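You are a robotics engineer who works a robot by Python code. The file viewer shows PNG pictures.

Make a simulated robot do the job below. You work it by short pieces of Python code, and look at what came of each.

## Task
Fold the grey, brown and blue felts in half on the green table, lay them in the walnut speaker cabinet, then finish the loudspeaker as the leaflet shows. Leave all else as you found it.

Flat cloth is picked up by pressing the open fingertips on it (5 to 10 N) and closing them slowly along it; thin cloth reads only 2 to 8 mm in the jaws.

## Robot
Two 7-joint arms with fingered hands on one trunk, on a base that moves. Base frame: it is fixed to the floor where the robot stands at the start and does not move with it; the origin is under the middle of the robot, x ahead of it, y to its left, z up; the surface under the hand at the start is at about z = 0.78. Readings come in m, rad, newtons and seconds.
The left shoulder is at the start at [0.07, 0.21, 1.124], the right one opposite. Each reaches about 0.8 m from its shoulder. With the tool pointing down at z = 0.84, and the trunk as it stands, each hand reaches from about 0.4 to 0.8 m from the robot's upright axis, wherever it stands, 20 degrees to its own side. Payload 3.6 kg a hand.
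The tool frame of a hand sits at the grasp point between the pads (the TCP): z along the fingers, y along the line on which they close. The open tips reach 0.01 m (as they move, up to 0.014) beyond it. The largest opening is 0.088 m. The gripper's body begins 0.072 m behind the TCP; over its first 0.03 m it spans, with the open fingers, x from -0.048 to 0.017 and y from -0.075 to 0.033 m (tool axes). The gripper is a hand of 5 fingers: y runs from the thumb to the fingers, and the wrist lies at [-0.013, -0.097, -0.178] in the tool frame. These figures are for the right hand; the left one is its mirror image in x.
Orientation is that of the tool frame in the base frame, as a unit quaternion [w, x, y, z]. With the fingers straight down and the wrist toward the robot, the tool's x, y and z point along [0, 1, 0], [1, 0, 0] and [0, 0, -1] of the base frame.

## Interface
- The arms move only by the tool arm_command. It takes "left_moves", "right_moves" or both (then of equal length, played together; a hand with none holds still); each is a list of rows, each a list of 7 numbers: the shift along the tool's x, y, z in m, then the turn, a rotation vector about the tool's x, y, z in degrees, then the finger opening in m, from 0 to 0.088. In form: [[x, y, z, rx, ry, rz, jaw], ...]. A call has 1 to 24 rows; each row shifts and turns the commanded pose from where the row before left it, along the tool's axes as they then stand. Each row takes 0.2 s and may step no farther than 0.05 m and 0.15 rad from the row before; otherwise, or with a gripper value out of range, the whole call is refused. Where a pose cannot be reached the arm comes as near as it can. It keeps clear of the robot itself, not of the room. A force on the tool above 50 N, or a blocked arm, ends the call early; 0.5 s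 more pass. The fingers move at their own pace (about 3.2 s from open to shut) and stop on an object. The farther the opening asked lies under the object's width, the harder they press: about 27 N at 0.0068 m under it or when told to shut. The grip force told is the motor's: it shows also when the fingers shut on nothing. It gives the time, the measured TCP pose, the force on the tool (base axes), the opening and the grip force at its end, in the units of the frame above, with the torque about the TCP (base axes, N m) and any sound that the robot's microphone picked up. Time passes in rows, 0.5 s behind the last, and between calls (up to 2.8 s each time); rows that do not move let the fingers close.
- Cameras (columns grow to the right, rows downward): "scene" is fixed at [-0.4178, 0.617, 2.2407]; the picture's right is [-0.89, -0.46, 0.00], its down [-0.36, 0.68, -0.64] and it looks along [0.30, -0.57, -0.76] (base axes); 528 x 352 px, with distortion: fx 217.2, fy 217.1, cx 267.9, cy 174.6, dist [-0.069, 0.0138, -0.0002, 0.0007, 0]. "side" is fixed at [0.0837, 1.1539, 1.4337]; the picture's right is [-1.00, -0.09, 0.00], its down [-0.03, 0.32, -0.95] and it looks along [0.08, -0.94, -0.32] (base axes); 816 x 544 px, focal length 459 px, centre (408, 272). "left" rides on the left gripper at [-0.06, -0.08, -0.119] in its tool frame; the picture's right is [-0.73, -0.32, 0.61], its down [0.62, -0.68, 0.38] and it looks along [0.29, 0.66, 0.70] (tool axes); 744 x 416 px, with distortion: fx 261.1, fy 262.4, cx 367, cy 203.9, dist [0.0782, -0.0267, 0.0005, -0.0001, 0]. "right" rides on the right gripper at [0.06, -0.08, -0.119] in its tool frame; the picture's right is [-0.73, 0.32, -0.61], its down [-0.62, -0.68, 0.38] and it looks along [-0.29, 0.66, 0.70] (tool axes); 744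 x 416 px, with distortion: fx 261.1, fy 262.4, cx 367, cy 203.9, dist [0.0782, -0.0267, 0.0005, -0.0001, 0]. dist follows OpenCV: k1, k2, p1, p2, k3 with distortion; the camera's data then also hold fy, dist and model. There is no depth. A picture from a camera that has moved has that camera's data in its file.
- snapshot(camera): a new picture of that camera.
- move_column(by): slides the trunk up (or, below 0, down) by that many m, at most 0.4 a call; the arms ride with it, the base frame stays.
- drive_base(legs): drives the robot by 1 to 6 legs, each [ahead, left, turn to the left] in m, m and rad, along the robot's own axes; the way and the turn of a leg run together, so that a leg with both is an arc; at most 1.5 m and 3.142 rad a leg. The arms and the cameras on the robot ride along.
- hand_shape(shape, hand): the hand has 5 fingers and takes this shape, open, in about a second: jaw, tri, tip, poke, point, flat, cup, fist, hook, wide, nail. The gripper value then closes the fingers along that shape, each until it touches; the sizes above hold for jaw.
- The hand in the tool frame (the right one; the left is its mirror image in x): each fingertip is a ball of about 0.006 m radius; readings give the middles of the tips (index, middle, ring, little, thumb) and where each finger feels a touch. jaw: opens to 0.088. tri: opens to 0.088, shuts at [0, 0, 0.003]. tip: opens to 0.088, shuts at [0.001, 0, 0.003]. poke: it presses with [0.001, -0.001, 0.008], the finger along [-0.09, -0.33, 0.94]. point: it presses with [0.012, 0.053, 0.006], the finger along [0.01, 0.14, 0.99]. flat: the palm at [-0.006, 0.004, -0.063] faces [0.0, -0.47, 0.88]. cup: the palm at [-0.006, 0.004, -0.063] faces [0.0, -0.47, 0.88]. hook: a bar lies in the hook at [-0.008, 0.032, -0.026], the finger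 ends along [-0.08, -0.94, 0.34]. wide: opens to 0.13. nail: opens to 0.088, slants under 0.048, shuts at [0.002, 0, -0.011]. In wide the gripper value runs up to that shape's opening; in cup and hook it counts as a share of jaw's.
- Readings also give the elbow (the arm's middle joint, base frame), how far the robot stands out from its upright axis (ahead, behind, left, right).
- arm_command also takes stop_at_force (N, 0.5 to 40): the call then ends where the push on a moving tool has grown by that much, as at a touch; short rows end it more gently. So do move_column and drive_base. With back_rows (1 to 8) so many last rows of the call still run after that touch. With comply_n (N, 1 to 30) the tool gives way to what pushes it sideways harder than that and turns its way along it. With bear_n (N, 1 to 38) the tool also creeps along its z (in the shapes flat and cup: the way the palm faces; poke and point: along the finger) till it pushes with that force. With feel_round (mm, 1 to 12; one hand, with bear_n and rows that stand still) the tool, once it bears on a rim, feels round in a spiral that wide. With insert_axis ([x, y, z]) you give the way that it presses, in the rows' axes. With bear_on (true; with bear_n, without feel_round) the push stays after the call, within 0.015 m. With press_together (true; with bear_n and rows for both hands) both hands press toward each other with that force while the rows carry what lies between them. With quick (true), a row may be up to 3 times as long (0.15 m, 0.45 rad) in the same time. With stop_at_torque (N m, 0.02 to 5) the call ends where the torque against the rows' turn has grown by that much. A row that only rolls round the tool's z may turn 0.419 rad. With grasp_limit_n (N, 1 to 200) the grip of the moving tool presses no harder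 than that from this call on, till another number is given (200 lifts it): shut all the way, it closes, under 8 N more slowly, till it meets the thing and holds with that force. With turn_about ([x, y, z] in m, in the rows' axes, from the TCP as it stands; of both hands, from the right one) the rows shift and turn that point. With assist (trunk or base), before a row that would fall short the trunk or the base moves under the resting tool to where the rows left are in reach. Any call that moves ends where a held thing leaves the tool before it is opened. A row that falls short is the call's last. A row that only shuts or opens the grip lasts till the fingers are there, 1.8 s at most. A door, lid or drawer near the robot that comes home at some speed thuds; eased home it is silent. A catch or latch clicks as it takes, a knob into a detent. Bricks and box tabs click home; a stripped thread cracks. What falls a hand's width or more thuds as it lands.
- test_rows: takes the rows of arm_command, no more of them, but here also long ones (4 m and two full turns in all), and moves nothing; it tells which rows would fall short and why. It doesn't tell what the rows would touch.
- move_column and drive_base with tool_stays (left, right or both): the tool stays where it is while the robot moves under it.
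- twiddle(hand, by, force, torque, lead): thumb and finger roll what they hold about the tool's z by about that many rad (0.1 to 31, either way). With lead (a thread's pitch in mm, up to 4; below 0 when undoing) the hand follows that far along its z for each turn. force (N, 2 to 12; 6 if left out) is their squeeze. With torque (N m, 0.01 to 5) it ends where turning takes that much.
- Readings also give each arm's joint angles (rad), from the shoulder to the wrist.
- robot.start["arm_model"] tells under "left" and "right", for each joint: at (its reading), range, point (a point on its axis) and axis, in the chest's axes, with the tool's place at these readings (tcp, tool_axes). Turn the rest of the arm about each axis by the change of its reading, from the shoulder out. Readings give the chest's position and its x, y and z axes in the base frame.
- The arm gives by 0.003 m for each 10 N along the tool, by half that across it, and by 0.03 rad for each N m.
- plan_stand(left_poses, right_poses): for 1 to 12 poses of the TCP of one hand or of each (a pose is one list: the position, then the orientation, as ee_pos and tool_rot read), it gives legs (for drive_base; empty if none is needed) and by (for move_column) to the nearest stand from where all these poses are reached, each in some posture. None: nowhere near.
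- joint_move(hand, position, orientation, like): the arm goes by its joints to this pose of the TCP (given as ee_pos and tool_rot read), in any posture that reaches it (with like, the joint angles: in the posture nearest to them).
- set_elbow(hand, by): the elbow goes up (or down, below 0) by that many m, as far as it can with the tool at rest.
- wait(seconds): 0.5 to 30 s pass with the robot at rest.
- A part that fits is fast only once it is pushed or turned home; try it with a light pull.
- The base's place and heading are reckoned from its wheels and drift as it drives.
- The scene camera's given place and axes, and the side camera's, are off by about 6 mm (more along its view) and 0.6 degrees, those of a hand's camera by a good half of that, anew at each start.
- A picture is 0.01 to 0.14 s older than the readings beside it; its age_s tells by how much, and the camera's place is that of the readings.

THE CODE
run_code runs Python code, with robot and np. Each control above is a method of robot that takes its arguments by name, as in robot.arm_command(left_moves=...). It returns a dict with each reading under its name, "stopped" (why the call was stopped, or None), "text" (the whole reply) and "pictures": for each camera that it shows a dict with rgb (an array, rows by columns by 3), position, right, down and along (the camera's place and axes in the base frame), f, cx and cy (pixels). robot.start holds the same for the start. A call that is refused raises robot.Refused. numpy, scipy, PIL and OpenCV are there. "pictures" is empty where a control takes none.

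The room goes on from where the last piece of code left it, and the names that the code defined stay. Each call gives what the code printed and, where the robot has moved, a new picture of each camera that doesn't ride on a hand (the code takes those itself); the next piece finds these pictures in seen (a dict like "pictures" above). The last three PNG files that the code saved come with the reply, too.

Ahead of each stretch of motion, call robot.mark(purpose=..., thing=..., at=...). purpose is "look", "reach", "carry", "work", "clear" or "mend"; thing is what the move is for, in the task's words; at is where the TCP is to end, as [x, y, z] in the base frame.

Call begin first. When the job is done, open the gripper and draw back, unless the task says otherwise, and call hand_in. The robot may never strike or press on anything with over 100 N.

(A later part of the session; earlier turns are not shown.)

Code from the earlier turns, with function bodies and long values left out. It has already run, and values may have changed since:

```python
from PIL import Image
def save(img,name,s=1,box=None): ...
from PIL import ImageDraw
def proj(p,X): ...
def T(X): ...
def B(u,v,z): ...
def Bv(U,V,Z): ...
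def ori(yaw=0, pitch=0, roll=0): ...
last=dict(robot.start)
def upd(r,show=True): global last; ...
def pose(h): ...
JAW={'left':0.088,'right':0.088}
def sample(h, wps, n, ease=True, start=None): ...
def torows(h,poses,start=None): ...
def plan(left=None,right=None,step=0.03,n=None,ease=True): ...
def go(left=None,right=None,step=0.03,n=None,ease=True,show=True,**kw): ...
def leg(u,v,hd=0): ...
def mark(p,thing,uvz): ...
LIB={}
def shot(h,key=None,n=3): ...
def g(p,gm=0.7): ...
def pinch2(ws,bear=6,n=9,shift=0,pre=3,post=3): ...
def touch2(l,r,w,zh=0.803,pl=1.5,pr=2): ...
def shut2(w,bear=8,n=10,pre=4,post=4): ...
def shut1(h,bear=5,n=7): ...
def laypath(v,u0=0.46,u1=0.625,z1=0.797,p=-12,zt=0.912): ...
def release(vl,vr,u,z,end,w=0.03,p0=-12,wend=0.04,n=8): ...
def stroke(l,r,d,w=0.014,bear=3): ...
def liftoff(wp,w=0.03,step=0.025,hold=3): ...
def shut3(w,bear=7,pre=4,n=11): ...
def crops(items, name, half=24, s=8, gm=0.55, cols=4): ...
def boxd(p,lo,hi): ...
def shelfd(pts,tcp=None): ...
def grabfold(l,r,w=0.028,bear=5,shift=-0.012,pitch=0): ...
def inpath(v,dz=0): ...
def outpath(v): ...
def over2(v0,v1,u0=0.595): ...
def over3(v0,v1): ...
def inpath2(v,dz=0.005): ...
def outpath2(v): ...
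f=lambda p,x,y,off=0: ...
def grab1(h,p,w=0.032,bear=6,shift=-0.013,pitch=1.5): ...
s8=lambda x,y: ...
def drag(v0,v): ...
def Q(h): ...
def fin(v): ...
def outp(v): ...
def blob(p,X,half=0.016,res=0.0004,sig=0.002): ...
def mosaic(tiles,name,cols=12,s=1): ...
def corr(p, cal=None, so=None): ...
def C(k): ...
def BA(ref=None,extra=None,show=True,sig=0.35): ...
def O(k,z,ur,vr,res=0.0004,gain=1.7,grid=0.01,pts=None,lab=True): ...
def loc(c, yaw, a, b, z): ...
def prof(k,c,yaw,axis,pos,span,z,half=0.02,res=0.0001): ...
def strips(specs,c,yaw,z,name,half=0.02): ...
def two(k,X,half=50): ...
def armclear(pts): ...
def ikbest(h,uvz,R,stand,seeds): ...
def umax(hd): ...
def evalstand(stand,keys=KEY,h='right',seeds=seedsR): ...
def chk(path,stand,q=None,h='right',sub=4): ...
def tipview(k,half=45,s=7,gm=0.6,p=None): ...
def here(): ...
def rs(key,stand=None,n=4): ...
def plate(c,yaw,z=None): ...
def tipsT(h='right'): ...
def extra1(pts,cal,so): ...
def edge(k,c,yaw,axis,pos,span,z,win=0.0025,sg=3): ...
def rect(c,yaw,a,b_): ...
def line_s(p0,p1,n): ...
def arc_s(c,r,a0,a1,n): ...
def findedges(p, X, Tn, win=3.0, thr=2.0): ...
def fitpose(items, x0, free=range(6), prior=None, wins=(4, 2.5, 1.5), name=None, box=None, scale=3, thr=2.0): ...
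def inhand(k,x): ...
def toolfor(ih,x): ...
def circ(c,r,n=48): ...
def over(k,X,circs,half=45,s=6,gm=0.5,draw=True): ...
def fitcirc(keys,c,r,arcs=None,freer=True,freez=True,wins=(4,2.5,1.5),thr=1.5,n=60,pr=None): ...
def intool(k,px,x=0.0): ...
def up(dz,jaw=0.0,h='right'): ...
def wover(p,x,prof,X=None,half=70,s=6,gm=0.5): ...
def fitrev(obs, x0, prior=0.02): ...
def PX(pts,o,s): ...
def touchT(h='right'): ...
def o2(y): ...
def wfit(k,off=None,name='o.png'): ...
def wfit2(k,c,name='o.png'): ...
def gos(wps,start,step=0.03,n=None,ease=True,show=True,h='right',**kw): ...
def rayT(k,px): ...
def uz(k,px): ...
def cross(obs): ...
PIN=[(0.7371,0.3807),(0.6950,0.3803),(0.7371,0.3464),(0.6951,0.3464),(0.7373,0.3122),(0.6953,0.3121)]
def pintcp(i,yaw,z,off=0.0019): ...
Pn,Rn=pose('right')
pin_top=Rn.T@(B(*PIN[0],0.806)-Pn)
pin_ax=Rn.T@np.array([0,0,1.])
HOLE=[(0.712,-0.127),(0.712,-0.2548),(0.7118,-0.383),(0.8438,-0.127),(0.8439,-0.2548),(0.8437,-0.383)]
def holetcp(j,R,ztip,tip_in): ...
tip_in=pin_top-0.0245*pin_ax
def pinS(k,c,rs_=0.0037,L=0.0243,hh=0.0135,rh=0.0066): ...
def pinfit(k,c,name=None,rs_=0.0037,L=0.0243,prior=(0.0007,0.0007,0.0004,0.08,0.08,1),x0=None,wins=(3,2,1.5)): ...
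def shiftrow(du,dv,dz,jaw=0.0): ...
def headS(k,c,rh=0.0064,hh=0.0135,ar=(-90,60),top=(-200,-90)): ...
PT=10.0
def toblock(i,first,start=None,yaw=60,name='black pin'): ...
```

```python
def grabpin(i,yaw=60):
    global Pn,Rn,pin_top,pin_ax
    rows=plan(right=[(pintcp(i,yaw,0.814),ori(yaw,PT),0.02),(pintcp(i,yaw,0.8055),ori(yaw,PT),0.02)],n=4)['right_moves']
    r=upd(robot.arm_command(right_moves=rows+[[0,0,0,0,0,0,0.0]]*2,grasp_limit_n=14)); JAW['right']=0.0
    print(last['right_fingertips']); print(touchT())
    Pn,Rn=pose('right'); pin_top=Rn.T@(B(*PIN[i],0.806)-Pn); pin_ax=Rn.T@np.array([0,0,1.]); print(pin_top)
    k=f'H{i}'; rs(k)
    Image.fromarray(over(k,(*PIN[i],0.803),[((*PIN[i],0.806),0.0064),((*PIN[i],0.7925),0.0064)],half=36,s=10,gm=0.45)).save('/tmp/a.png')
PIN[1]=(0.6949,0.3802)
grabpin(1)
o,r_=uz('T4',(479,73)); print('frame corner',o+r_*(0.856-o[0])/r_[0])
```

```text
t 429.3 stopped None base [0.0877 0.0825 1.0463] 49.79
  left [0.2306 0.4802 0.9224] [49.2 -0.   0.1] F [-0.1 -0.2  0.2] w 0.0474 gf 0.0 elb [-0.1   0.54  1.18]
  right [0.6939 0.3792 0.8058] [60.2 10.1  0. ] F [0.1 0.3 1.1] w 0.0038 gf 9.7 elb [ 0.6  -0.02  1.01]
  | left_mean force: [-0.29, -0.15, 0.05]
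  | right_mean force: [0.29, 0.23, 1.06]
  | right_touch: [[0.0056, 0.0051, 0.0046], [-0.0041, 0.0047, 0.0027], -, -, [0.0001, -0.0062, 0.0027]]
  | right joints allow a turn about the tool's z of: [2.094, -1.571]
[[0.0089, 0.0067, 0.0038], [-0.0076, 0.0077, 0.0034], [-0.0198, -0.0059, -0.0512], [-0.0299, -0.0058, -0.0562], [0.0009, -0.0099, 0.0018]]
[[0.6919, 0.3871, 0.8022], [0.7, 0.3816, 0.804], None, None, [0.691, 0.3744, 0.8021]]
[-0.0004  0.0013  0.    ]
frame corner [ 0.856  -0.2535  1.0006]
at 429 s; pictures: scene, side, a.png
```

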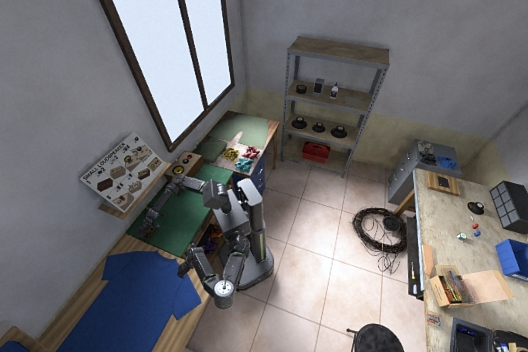

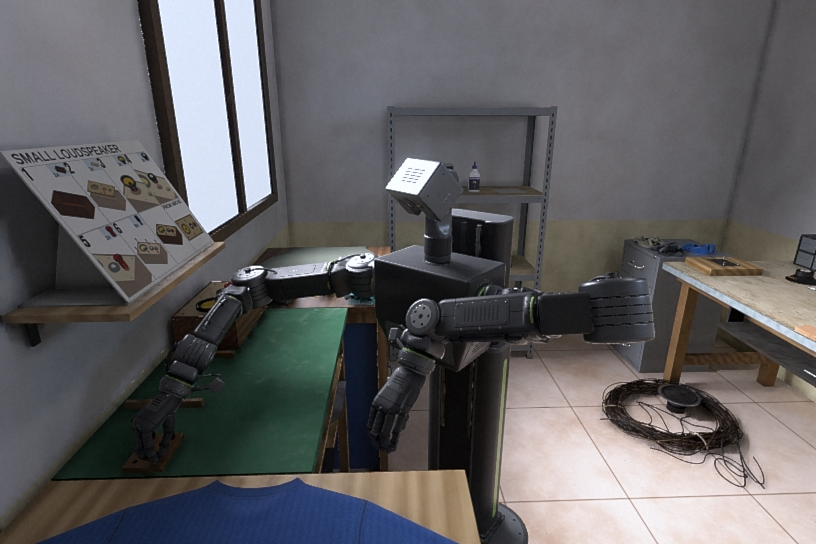

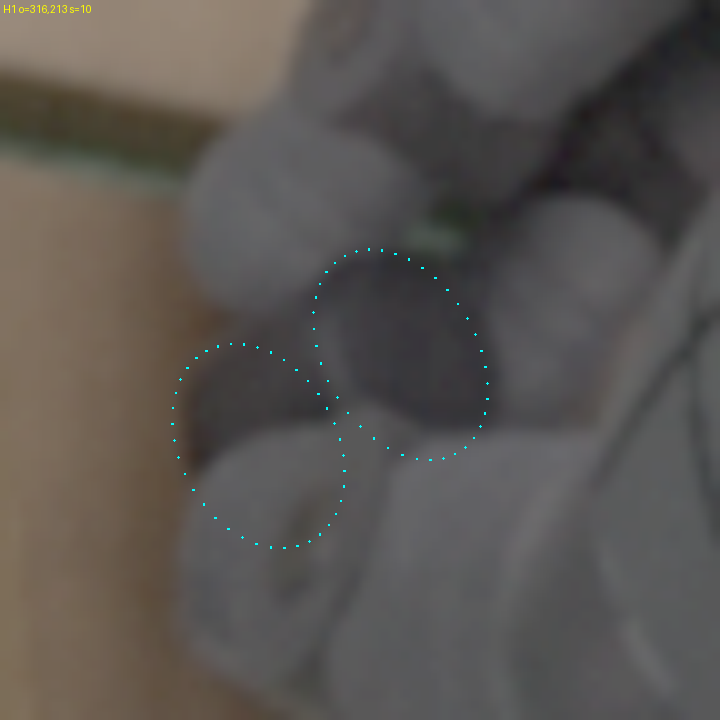

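```python
def carrypin(i,j,mid,yaw,zt=0.895,name='black pin',dry=False,back=0.0):
    global tip_in
    tip_in=pin_top-0.0243*pin_ax; R1=ori(yaw,PT); X1=np.array(holetcp(j,R1,zt,tip_in))-[back,0,0]
    X0=T(pose('right')[0]); R0=pose('right')[1]
    path=[((X0[0],X0[1],X0[2]+0.022),R0),((X0[0]-0.004,X0[1]-0.035,0.846),ori(59,PT)),((0.682,0.19,0.868),ori(53,PT)),((0.668,0.06,0.90),ori(42,PT))]+mid+[(tuple(X1),R1)]
    if dry: return chk(path,here())
    mark('carry',name,holetcp(j,R1,0.8772,tip_in))
    L=sample('right',[(X,R,0.0) for X,R in path[1:]],None); n=min(21,int(np.ceil(L/0.032)))
    s0=(B(*path[0][0]),R0)
    rows=[up(0.005),up(0.007),up(0.010)]+torows('right',sample('right',[(X,R,0.0) for X,R in path[1:]],n,True,start=s0),start=s0)
    r=upd(robot.arm_command(right_moves=rows)); print(touchT())
    return look(j,f'K{j}')
def look(j,k):
    rs(k); Pt,Rt=LIB[k]['tool']; c=T(Pt+Rt@pin_top)
    x,tip,ax=pinfit(k,c,'/tmp/b.png')
    cam=T(C(k)['position']); a0=np.degrees(np.arctan2(cam[1]-HOLE[j][1],cam[0]-HOLE[j][0]))
    h=fitcirc([k],(*HOLE[j],0.888),0.0043,arcs=[(a0-95,a0+95)],freez=False,freer=False,wins=(3,1.5,1.2),n=30)
    Image.fromarray(over(k,c-[0,0,0.02],[(x[:3],0.0064),(tip,0.0037),(h[:3],0.0043)],half=40,s=11,gm=0.45)).save('/tmp/a.png')
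    print('nominal tip',T(Pt+Rt@tip_in).round(4),'shift needed',(h[:2]-tip[:2]).round(4),'tip above',round(tip[2]-0.888,4)); return h,tip,ax
mid=[((0.685,-0.03,0.925),ori(31,PT)),((0.755,-0.105,0.932),ori(17,PT)),((0.822,-0.125,0.927),ori(8,PT))]
q=carrypin(1,3,mid,6,dry=True)
```

```text
[0.694 0.379 0.828] err 0.0 q [ 1.4   1.03 -1.54  1.67  0.98 -0.77  0.7 ] elb [ 0.6  -0.02  1.02] shelf 0.111
[0.69  0.344 0.846] err 0.1 q [ 1.43  1.15 -1.53  1.8   1.   -0.81  0.71] elb [ 0.59 -0.06  1.03] shelf 0.102
[0.682 0.19  0.868] err 0.1 q [ 1.43  1.65 -1.51  2.15  1.08 -0.78  0.65] elb [ 0.53 -0.2   1.05] shelf 0.094
[0.668 0.06  0.9  ] err 0.0 q [ 1.46  2.09 -1.46  2.32  1.25 -0.79  0.52] elb [ 0.42 -0.28  1.06] shelf 0.1
[ 0.685 -0.03   0.925] err 0.0 q [ 1.47  2.3  -1.4   2.24  1.4  -0.83  0.39] elb [ 0.36 -0.3   1.07] shelf 0.078
[ 0.755 -0.105  0.932] err 0.0 q [ 1.45  2.24 -1.39  1.96  1.38 -0.85  0.41] elb [ 0.38 -0.29  1.07] shelf 0.073
[ 0.822 -0.125  0.927] err 0.0 q [ 1.42  2.06 -1.38  1.7   1.28 -0.86  0.51] elb [ 0.43 -0.27  1.07] shelf 0.071
[ 0.842 -0.127  0.919] err 0.1 q [ 1.41  2.   -1.4   1.62  1.26 -0.85  0.53] elb [ 0.45 -0.27  1.07] shelf 0.071
at 429 s; pictures: none, as the robot has not moved
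```

```python
h,tip,ax=carrypin(1,3,mid,6,zt=0.896,name='second black pin',back=0.004)
s=shot('side','SK3',8); save(g(s,0.55),'/tmp/c.png',8,(150,240,260,340))
```

```text
t 434.5 stopped None base [0.0877 0.0825 1.0493] 49.79
  left [0.2308 0.4797 0.9225] [49.2 -0.   0.1] F [-0.5 -0.1  0. ] w 0.0474 gf 0.0 elb [-0.09  0.54  1.18]
  right [ 0.8391 -0.1287  0.9191] [ 5.9 10.   0.2] F [-0.5  0.3  0.4] w 0.0026 gf 14.3 elb [ 0.44 -0.27  1.06]
  | right_touch: [[0.0069, 0.0046, 0.0047], [-0.0037, 0.0053, 0.0043], -, -, [0.0014, -0.0059, 0.0029]]
  | right joints allow a turn about the tool's z of: [0.873, -1.222]
[[0.8437, -0.1213, 0.9153], [0.8454, -0.1318, 0.9158], None, None, [0.8337, -0.1279, 0.9152]]
pose [ 0.8417 -0.129   0.9196] [ 1.31 -0.21  0.  ] sd mm [0.69 0.25 0.56] [0.46 0.97 0.  ] n 48 med px 0.2
  tip [ 0.8418 -0.1285  0.8953] in hand [-0.0001 -0.0015  0.0239] axis in hand [-0.019  0.167 -0.986]
circle [ 0.8445 -0.1271  0.888   0.0043] n 26 med 0.02
nominal tip [ 0.8405 -0.1289  0.895 ] shift needed [0.0027 0.0014] tip above 0.0073
at 435 s; pictures: scene, side, b.png, a.png, c.png
```

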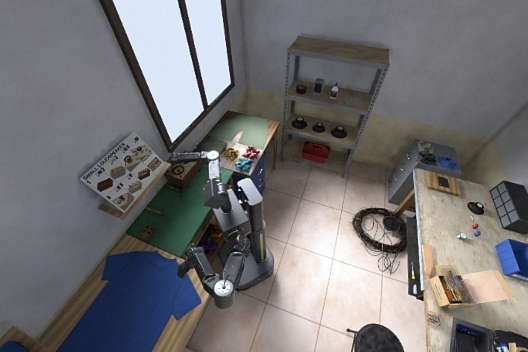

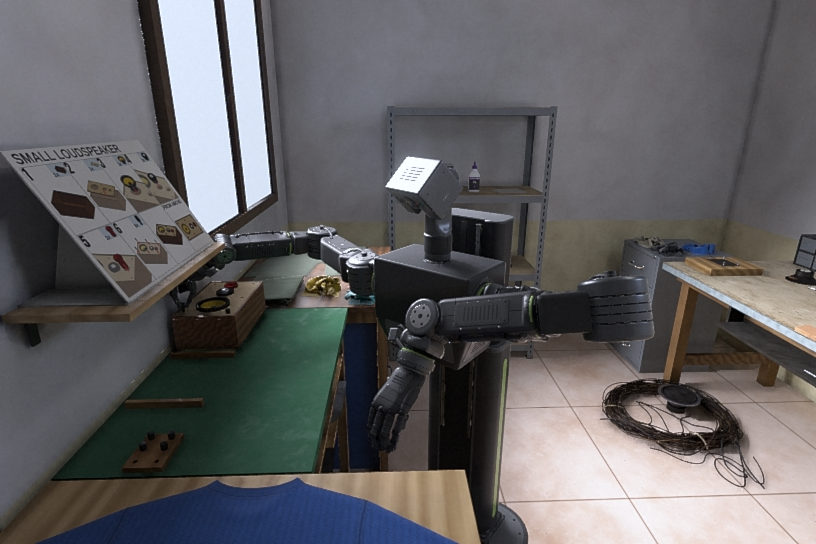

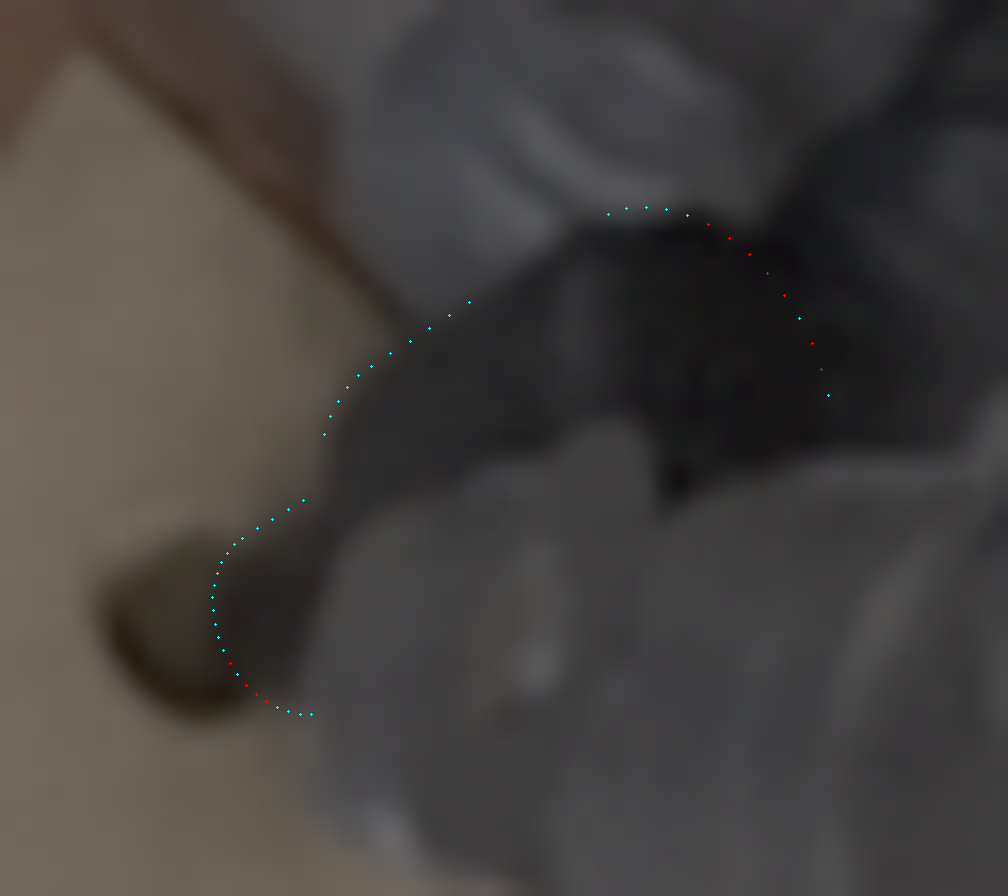

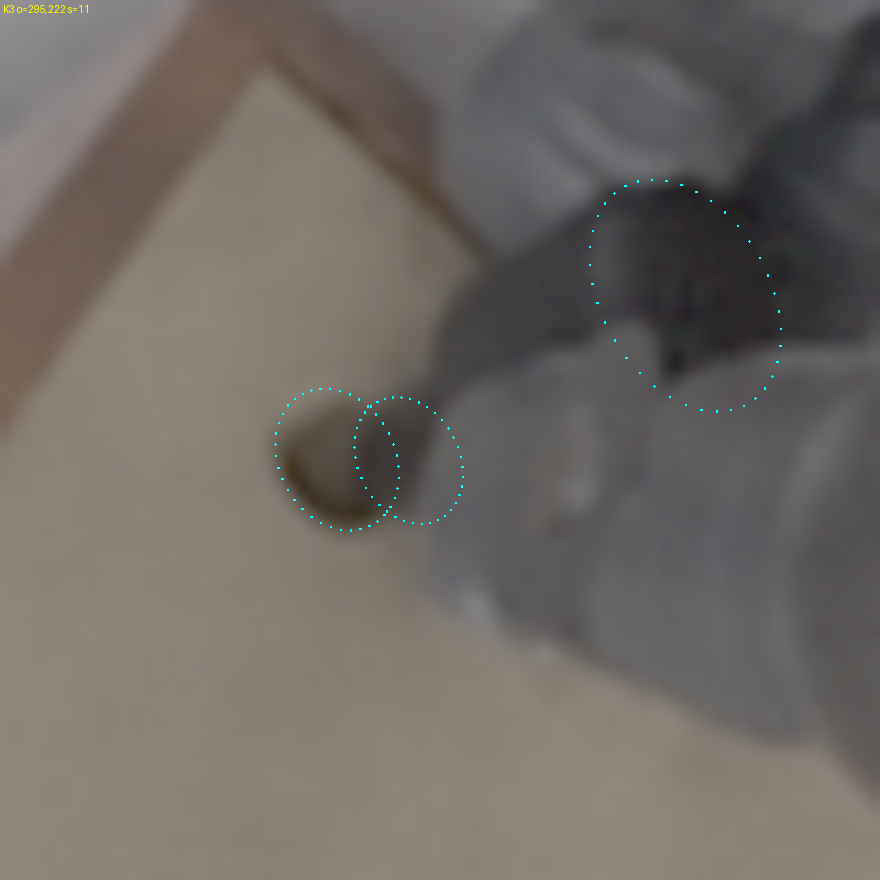

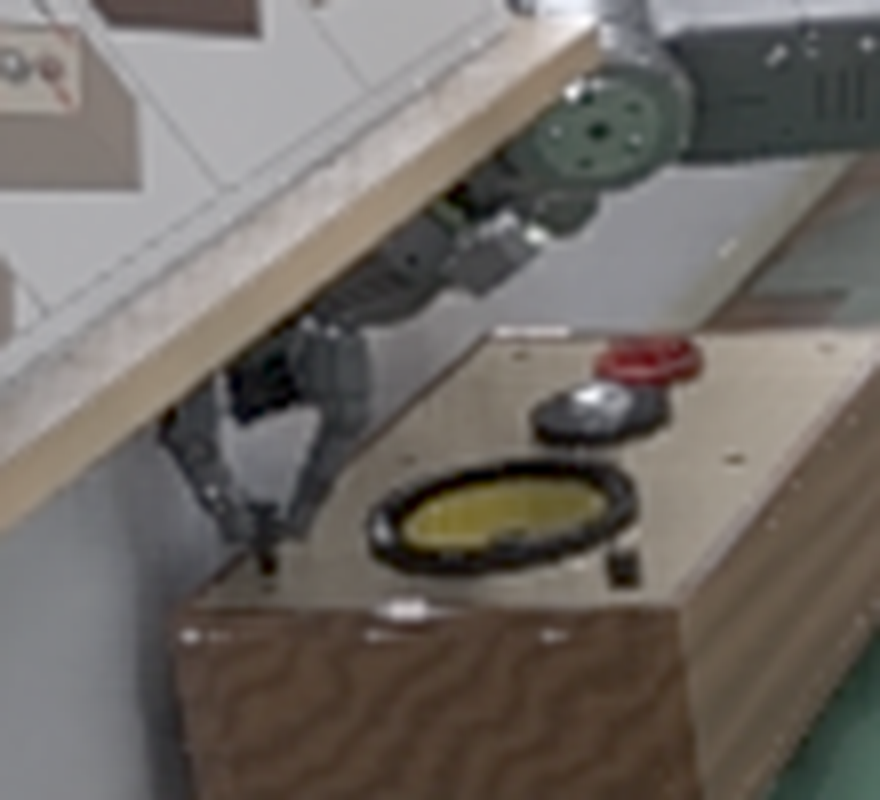

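```python
def insert(j,du,dv,above):
    a=above-0.0015
    rows=[shiftrow(du*0.7,dv*0.7,-a*0.4),shiftrow(du*0.3,dv*0.3,-a*0.6),up(-0.002)]+[up(-0.003)]*4
    r=upd(robot.arm_command(right_moves=rows,stop_at_force=4)); print(touchT())
    k=f'I{j}'; rs(k)
    Image.fromarray(over(k,T(LIB[k]['tool'][0])-[0,0,0.012],[((*HOLE[j],0.888),0.0064),((*HOLE[j],0.9015),0.0064)],half=34,s=12,gm=0.45)).save('/tmp/a.png')
HOLE[3]=(0.8444,-0.127)
insert(3,0.0030,0.0014,0.0073)
```

```text
t 436.7 stopped stopped in row 7 (right hand): the force on the tool changed by as much as was asked; the commanded pose now lies on the row's line, as far along as the tool got base [0.0877 0.0825 1.0492] 49.79
  left [0.2309 0.4798 0.9224] [49.2 -0.   0.1] F [-0.2  0.2  0.1] w 0.0474 gf 0.2 elb [-0.09  0.54  1.18]
  right [ 0.842  -0.1263  0.9012] [ 6.  10.   0.2] F [-2.3  0.8  1. ] w 0.003 gf 13.9 elb [ 0.45 -0.27  1.06]
  | right_touch: [[0.0055, 0.0053, 0.0041], [-0.0045, 0.0058, 0.0034], -, -, [0.0001, -0.0056, 0.0031]]
  | right joints allow a turn about the tool's z of: [0.873, -1.222]
  | stopped in row 7 (right hand): the force on the tool changed by as much as was asked; the commanded pose now lies on the row's line, as far along as the tool got
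[[0.8474, -0.1202, 0.8981], [0.8488, -0.1302, 0.8988], None, None, [0.8371, -0.1268, 0.8972]]
at 437 s; pictures: scene, side, a.png
```

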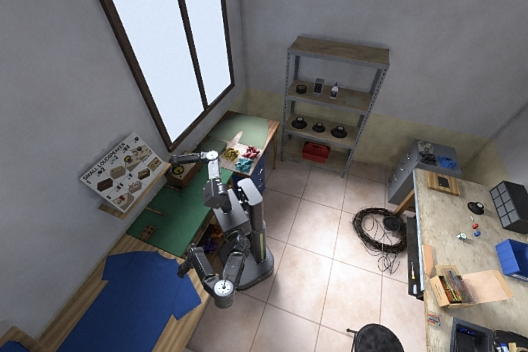

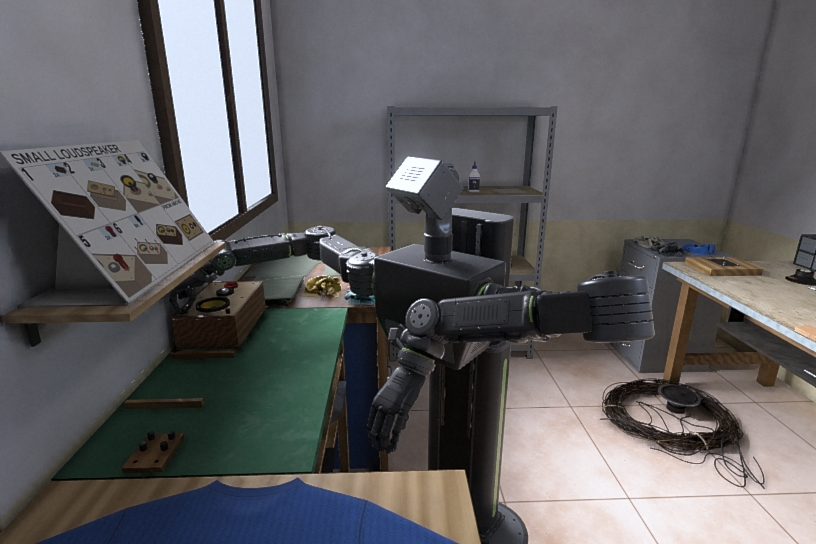

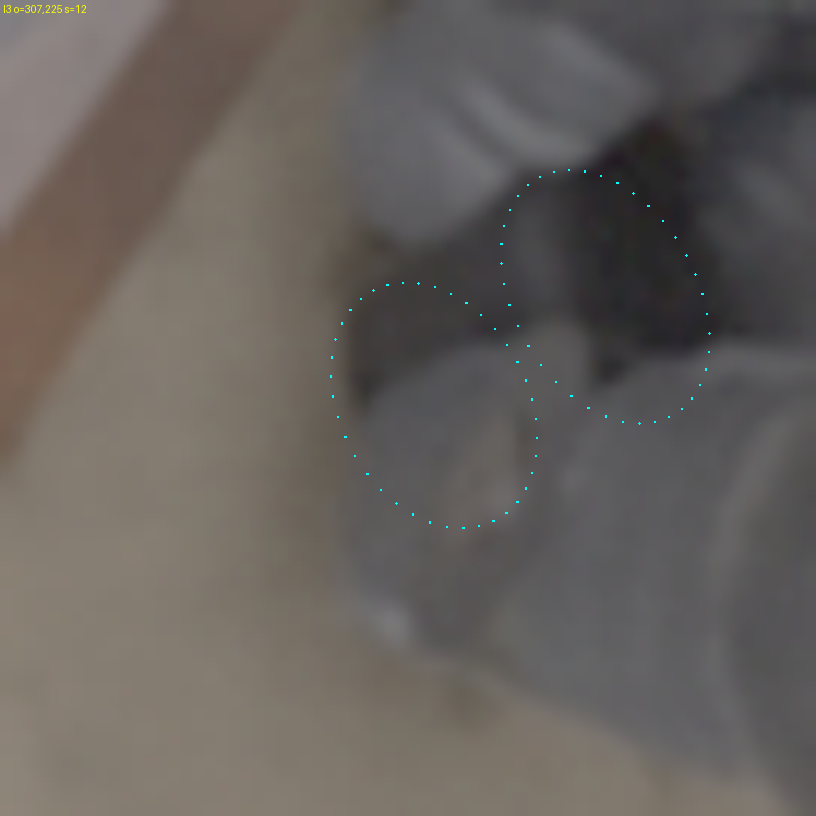

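```python
def letgo(j,name,dz=0.018,jaw=0.016):
    X=T(pose('right')[0]); mark('clear',name,(X[0],X[1],X[2]+dz))
    r=upd(robot.arm_command(right_moves=[[0,0,0,0,0,0,jaw],up(dz*0.4,jaw),up(dz*0.6,jaw)])); JAW['right']=jaw
    k=f'J{j}'; rs(k)
    x=fitpose([(C(k),headS(k,(*HOLE[j],0.9),ar=(-90,30)))],np.r_[HOLE[j],0.9015,0,0,0],free=[0,1,2],prior=[.0004,.0004,.003,1,1,1],wins=(3,2,1.5),thr=1)
    Image.fromarray(over(k,(*HOLE[j],0.895),[((*HOLE[j],0.888),0.0064),((*HOLE[j],0.9015),0.0064)],half=34,s=12,gm=0.45)).save('/tmp/a.png')
letgo(3,'second black pin')
```

```text
t 438.7 stopped None base [0.0876 0.0825 1.0492] 49.79
  left [0.2309 0.4797 0.9226] [49.3 -0.   0.1] F [-0.3  0.2  0.1] w 0.0474 gf 0.0 elb [-0.09  0.54  1.18]
  right [ 0.842  -0.1265  0.9194] [ 6.  10.1  0.1] F [-0.2  0.3  0.1] w 0.0162 gf 0.1 elb [ 0.45 -0.27  1.07]
  | right joints allow a turn about the tool's z of: [0.873, -1.222]
pose [ 0.8445 -0.1261  0.902 ] [0. 0. 0.] sd mm [0.39 0.14 0.5 ] [0. 0. 0.] n 42 med px 0.12
at 439 s; pictures: scene, side, a.png
```

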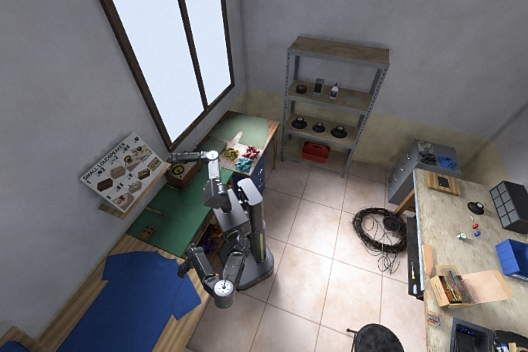

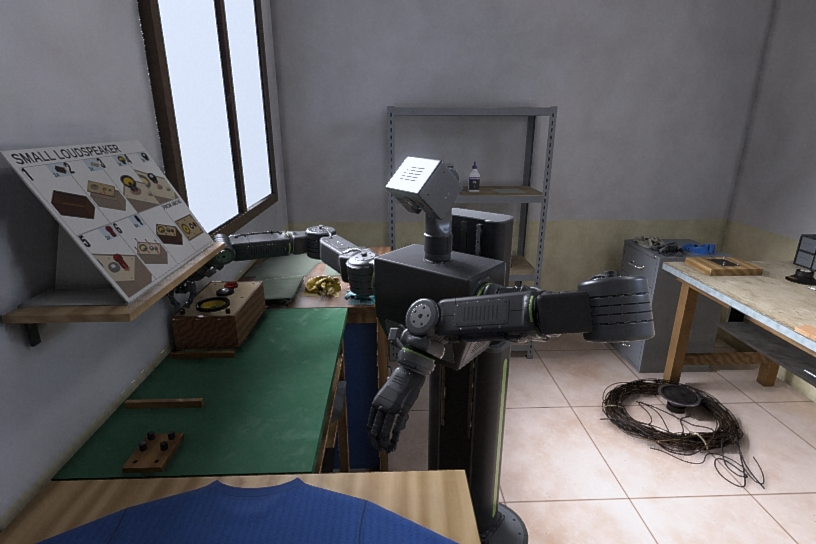

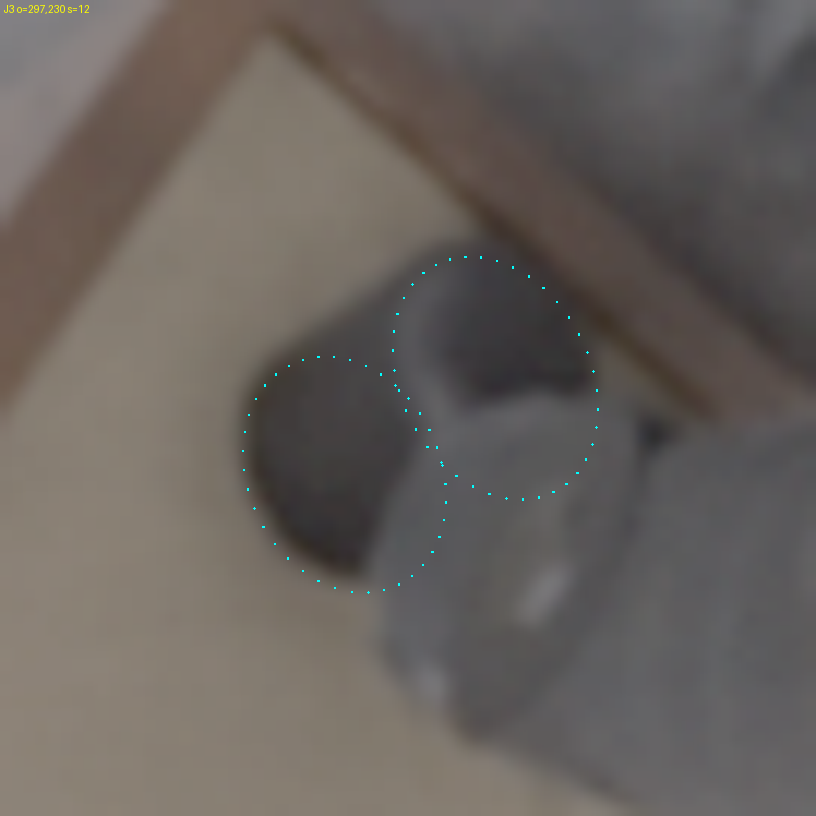

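```python
x=toblock(2,[((0.818,-0.123,0.926),ori(8,PT)),((0.755,-0.10,0.929),ori(17,PT)),((0.688,-0.03,0.92),ori(31,PT))],name='third black pin')
```

```text
t 443.0 stopped None base [0.0877 0.0825 1.05  ] 49.79
  left [0.2306 0.4799 0.9226] [49.2 -0.   0.1] F [-0.3  0.1 -0.9] w 0.0474 gf 0.0 elb [-0.09  0.54  1.18]
  right [0.7362 0.3449 0.8233] [60.   9.7 -0. ] F [0.  0.1 0.8] w 0.0187 gf 0.0 elb [ 0.6  -0.05  1.03]
  | right joints allow a turn about the tool's z of: [2.094, -1.396]
pose [0.7371 0.3466 0.806 ] [0. 0. 0.] sd mm [0.06 0.05 0.  ] [0. 0. 0.] n 48 med px 0.12
was (0.7371, 0.3464) now [0.7371 0.3466]
at 443 s; pictures: scene, side, a.png
```

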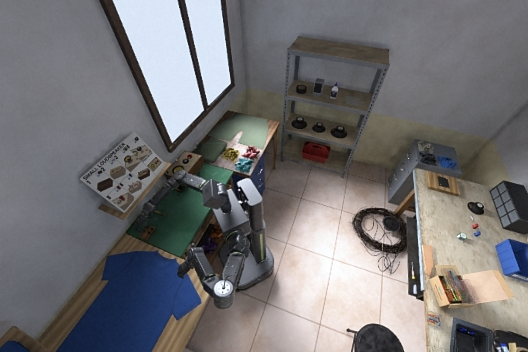

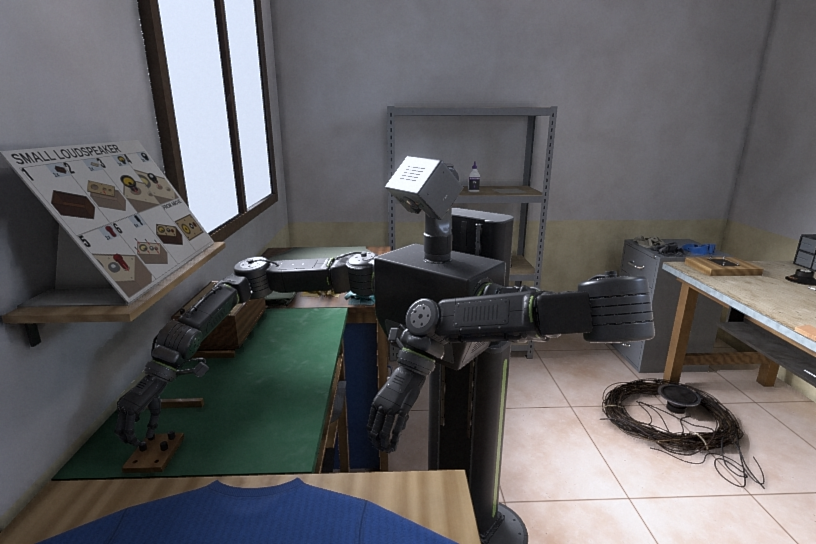

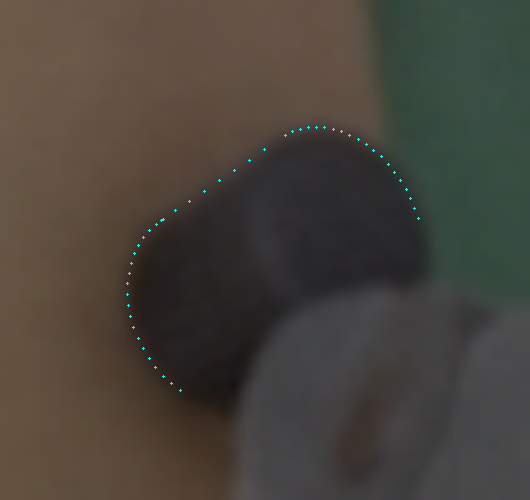

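```python
PIN[2]=(0.7371,0.3465)
grabpin(2)
mid=[((0.685,-0.04,0.927),ori(30,PT)),((0.745,-0.16,0.937),ori(15,PT)),((0.812,-0.243,0.929),ori(3,PT))]
q=carrypin(2,4,mid,0,zt=0.8945,back=0.007,dry=True)
```

```text
t 446.0 stopped None base [0.0877 0.0825 1.05  ] 49.79
  left [0.2306 0.4801 0.9225] [49.2 -0.   0.1] F [-0.2  0.  -0.4] w 0.0474 gf 0.1 elb [-0.09  0.54  1.18]
  right [0.7361 0.3451 0.8052] [60.  10.3  0.1] F [-0.4  0.   1. ] w 0.0066 gf 12.1 elb [ 0.59 -0.05  1.02]
  | left_mean force: [-0.41, 0.14, -0.5]
  | right_mean force: [-0.59, 0.2, 1.01]
  | right_touch: [[0.0063, 0.0065, 0.003], [-0.0049, 0.0063, 0.0027], -, -, [0.0003, -0.0053, 0.0031]]
  | right joints allow a turn about the tool's z of: [2.269, -0.175]
[[0.0088, 0.0097, 0.0036], [-0.0083, 0.0101, 0.0028], [-0.0208, -0.0059, -0.053], [-0.0301, -0.0072, -0.0578], [0.0006, -0.0082, 0.0021]]
[[0.7341, 0.3542, 0.8034], [0.7437, 0.3484, 0.8037], None, None, [0.7335, 0.3412, 0.8012]]
[-0.0002  0.0019 -0.0005]
[0.736 0.345 0.827] err 0.0 q [ 1.43  1.11 -1.59  1.59  1.13 -0.66  0.52] elb [ 0.59 -0.05  1.03] shelf 0.099
[0.732 0.31  0.846] err 0.1 q [ 1.46  1.23 -1.58  1.71  1.15 -0.71  0.52] elb [ 0.59 -0.08  1.04] shelf 0.088
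[0.682 0.19  0.868] err 0.0 q [ 1.47  1.65 -1.57  2.15  1.07 -0.78  0.65] elb [ 0.53 -0.2   1.05] shelf 0.093
[0.668 0.06  0.9  ] err 0.0 q [ 1.5   2.09 -1.5   2.32  1.24 -0.8   0.51] elb [ 0.42 -0.28  1.06] shelf 0.1
[ 0.685 -0.04   0.927] err 0.0 q [ 1.51  2.32 -1.43  2.24  1.4  -0.85  0.37] elb [ 0.36 -0.3   1.07] shelf 0.078
[ 0.745 -0.16   0.937] err 0.0 q [ 1.51  2.34 -1.42  1.9   1.47 -0.86  0.24] elb [ 0.35 -0.3   1.07] shelf 0.117
[ 0.812 -0.243  0.929] err 0.0 q [ 1.5   2.19 -1.44  1.51  1.46 -0.83  0.2 ] elb [ 0.4  -0.29  1.06] wall 0.156
[ 0.835 -0.255  0.918] err 0.1 q [ 1.5   2.11 -1.47  1.39  1.45 -0.81  0.21] elb [ 0.42 -0.28  1.06] wall 0.134
at 446 s; pictures: scene, side, a.png
```

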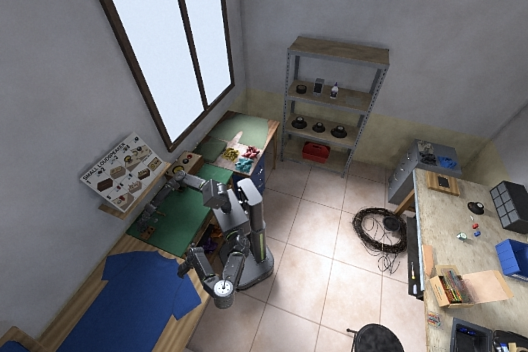

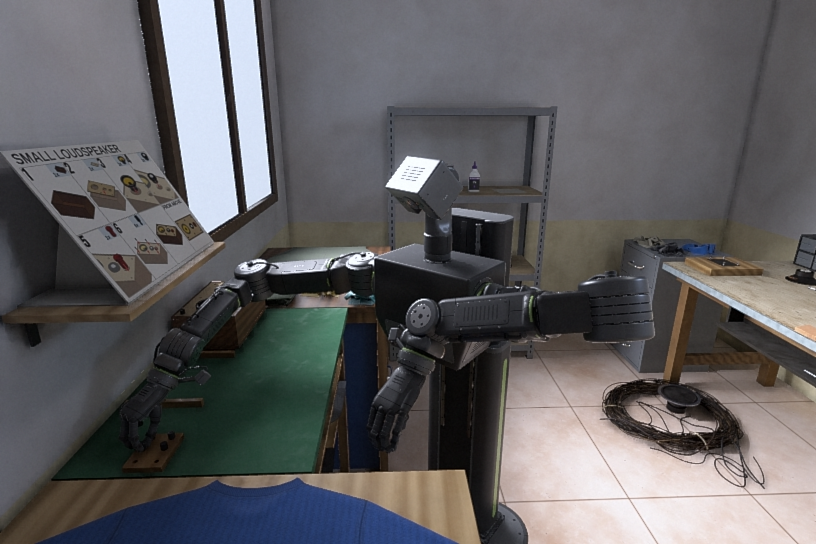

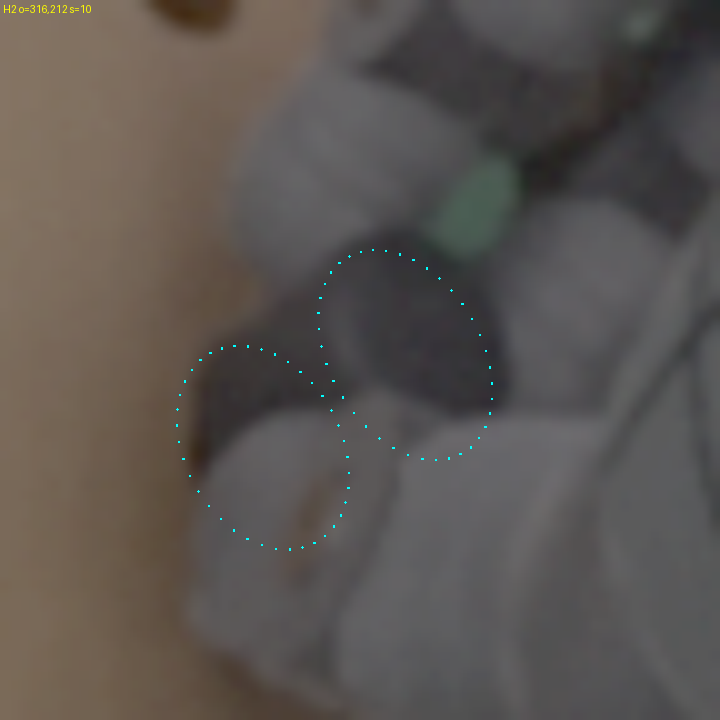

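```python
h,tip,ax=carrypin(2,4,mid,0,zt=0.8945,name='third black pin',back=0.007)
s=shot('side','SK4',8); save(g(s,0.55),'/tmp/c.png',8,(160,220,270,330))
```

```text
t 451.4 stopped None base [0.0877 0.0825 1.0485] 49.79
  left [0.2308 0.4798 0.9226] [49.2 -0.   0.1] F [-0.2 -0.1 -0.6] w 0.0474 gf 0.1 elb [-0.1   0.54  1.18]
  right [ 0.8347 -0.2546  0.9179] [ 0.2  9.8 -0.2] F [-0.  -0.3  0.6] w 0.0051 gf 14.1 elb [ 0.42 -0.28  1.06]
  | right_touch: [[0.0041, 0.0069, 0.0034], [-0.0051, 0.0054, 0.0031], -, -, [0.0, -0.0037, 0.0032]]
  | right joints allow a turn about the tool's z of: [2.094, -1.047]
[[0.8421, -0.2505, 0.9157], [0.8406, -0.2597, 0.9158], None, None, [0.8316, -0.2547, 0.9141]]
pose [ 0.838  -0.2549  0.9206] [4.42 3.65 0.  ] sd mm [1.01 0.51 0.85] [0.97 1.19 0.  ] n 43 med px 0.18
  tip [ 0.8365 -0.2531  0.8964] in hand [ 0.0016 -0.0019  0.0215] axis in hand [-0.081  0.232 -0.969]
circle [ 0.8436 -0.2558  0.888   0.0043] n 32 med 0.28
nominal tip [ 0.8363 -0.2549  0.8944] shift needed [ 0.0071 -0.0027] tip above 0.0084
at 451 s; pictures: scene, side, b.png, a.png, c.png
```

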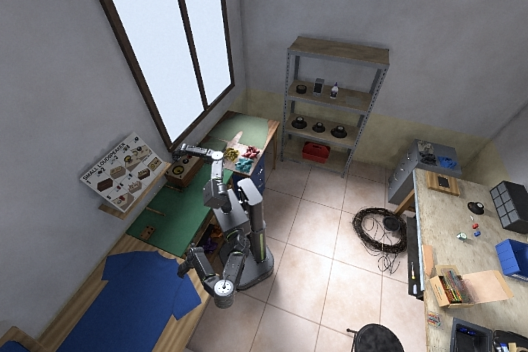

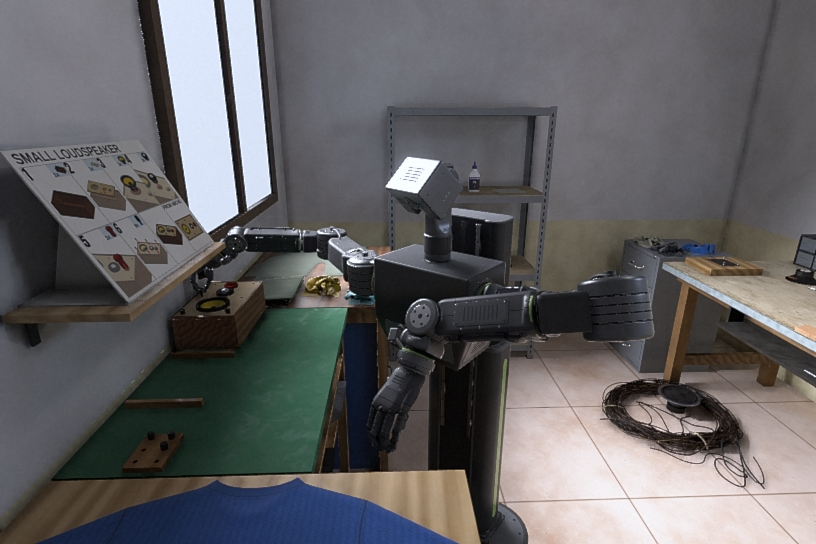

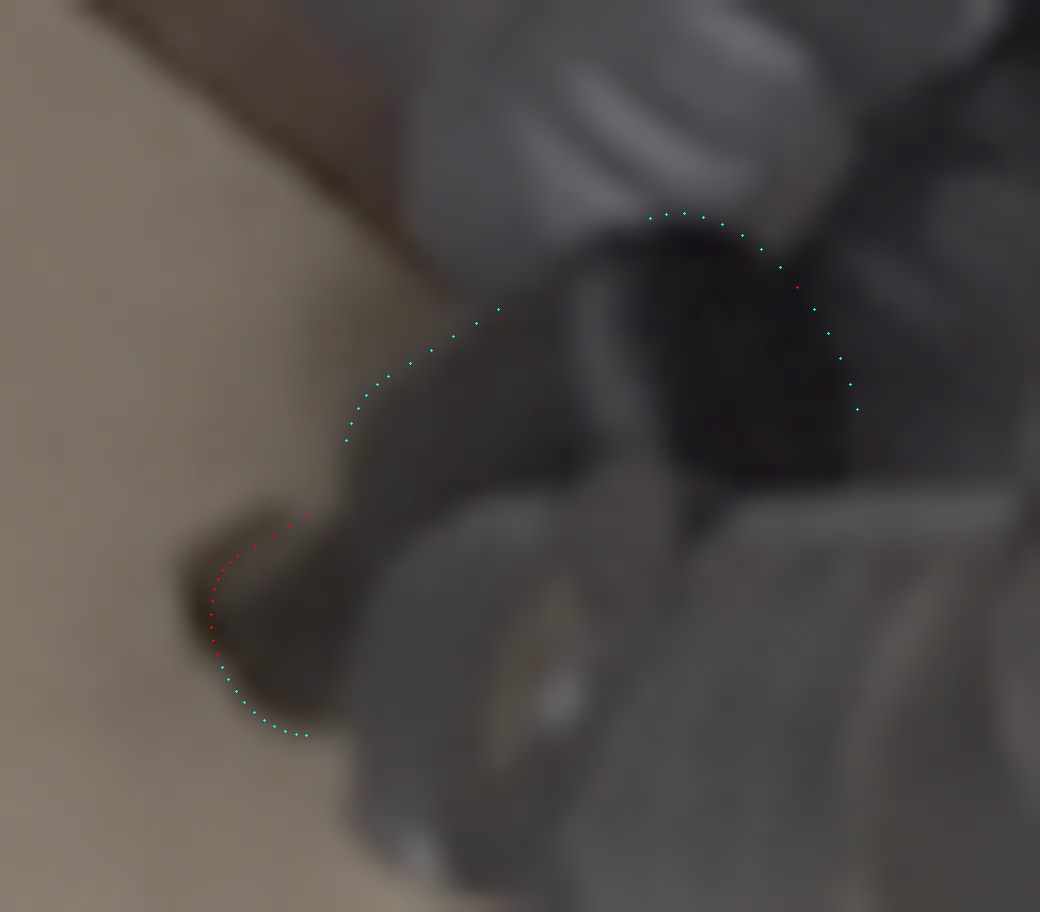

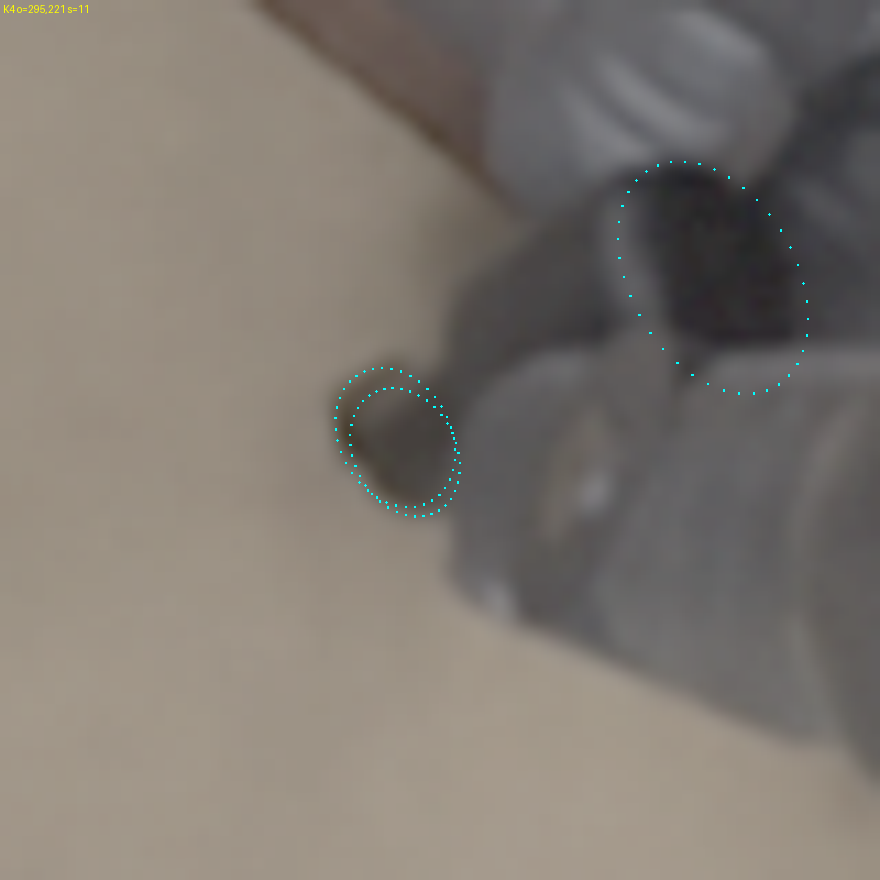

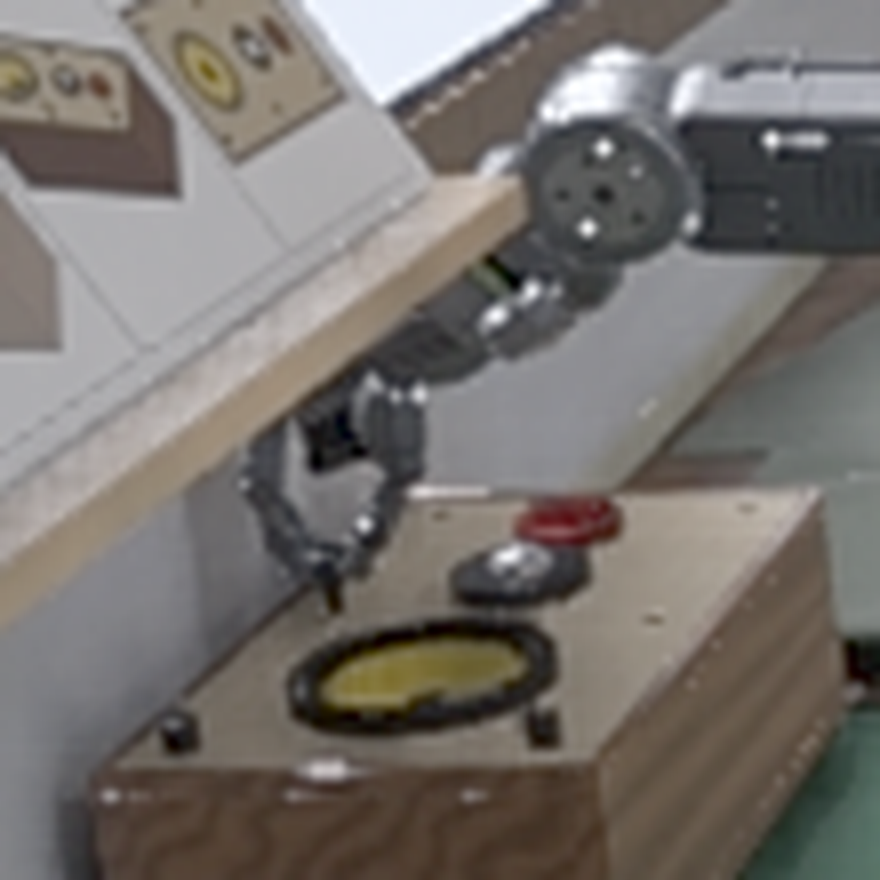

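```python
rs('K4',n=16)
def incrop(k,lo=None,hi=None,s=16,box=(312,228,368,276),tips=None):
    a=LIB[k]['rgb'].astype(float)[box[1]:box[3],box[0]:box[2]]
    lo=np.percentile(a,1) if lo is None else lo; hi=np.percentile(a,70) if hi is None else hi
    im=Image.fromarray((255*np.clip((a-lo)/(hi-lo),0,1)**0.8).astype(np.uint8)).resize(((box[2]-box[0])*s,(box[3]-box[1])*s),Image.BICUBIC); D=ImageDraw.Draw(im,'RGBA')
    for x in range(box[0],box[2]):
        if x%5==0: D.line([((x-box[0]+.5)*s,0),((x-box[0]+.5)*s,im.height)],fill=(255,255,0,45)); D.text(((x-box[0]+.5)*s,0),str(x),fill='yellow')
    for y in range(box[1],box[3]):
        if y%5==0: D.line([(0,(y-box[1]+.5)*s),(im.width,(y-box[1]+.5)*s)],fill=(255,255,0,45)); D.text((0,(y-box[1]+.5)*s),str(y),fill='yellow')
    D.text((im.width-40,im.height-14),k,fill='cyan')
    for c,r in (tips or []):
        q=(proj(C(k),Bv(*circ(c,r,30).T))-box[:2]+.5)*s
        for x_ in q: D.ellipse([x_[0]-1,x_[1]-1,x_[0]+1,x_[1]+1],fill=(0,255,255,255))
    return np.array(im)
Pt,Rt=LIB['K4']['tool']
mosaic([incrop('N4',s=11),incrop('K3',s=11),incrop('K4',s=11,tips=[(T(Pt+Rt@tip_in),0.0037)])],'/tmp/a.png',3)
for k in ['T4','P3','K3','J3','N7']:
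    q=proj(C(k),B(*HOLE[4],0.888))
    if 5<q[0]<740 and 5<q[1]<410: print(k,q.round()); fitcirc([k],(*HOLE[4],0.888),0.0043,freez=False,freer=False,wins=(3,1.5,1.2),n=30)
```

```text
T4 [335. 167.]
circle [ 0.8439 -0.2548  0.888   0.0043] n 32 med 0.11
P3 [245. 129.]
circle [ 0.8441 -0.2546  0.888   0.0043] n 32 med 0.19
K3 [453. 377.]
circle [ 0.8445 -0.2557  0.888   0.0043] n 32 med 0.19
J3 [455. 384.]
circle [ 0.8445 -0.2554  0.888   0.0043] n 32 med 0.2
N7 [470. 295.]
circle [ 0.8445 -0.2543  0.888   0.0043] n 26 med 0.14
at 451 s; pictures: a.png
```

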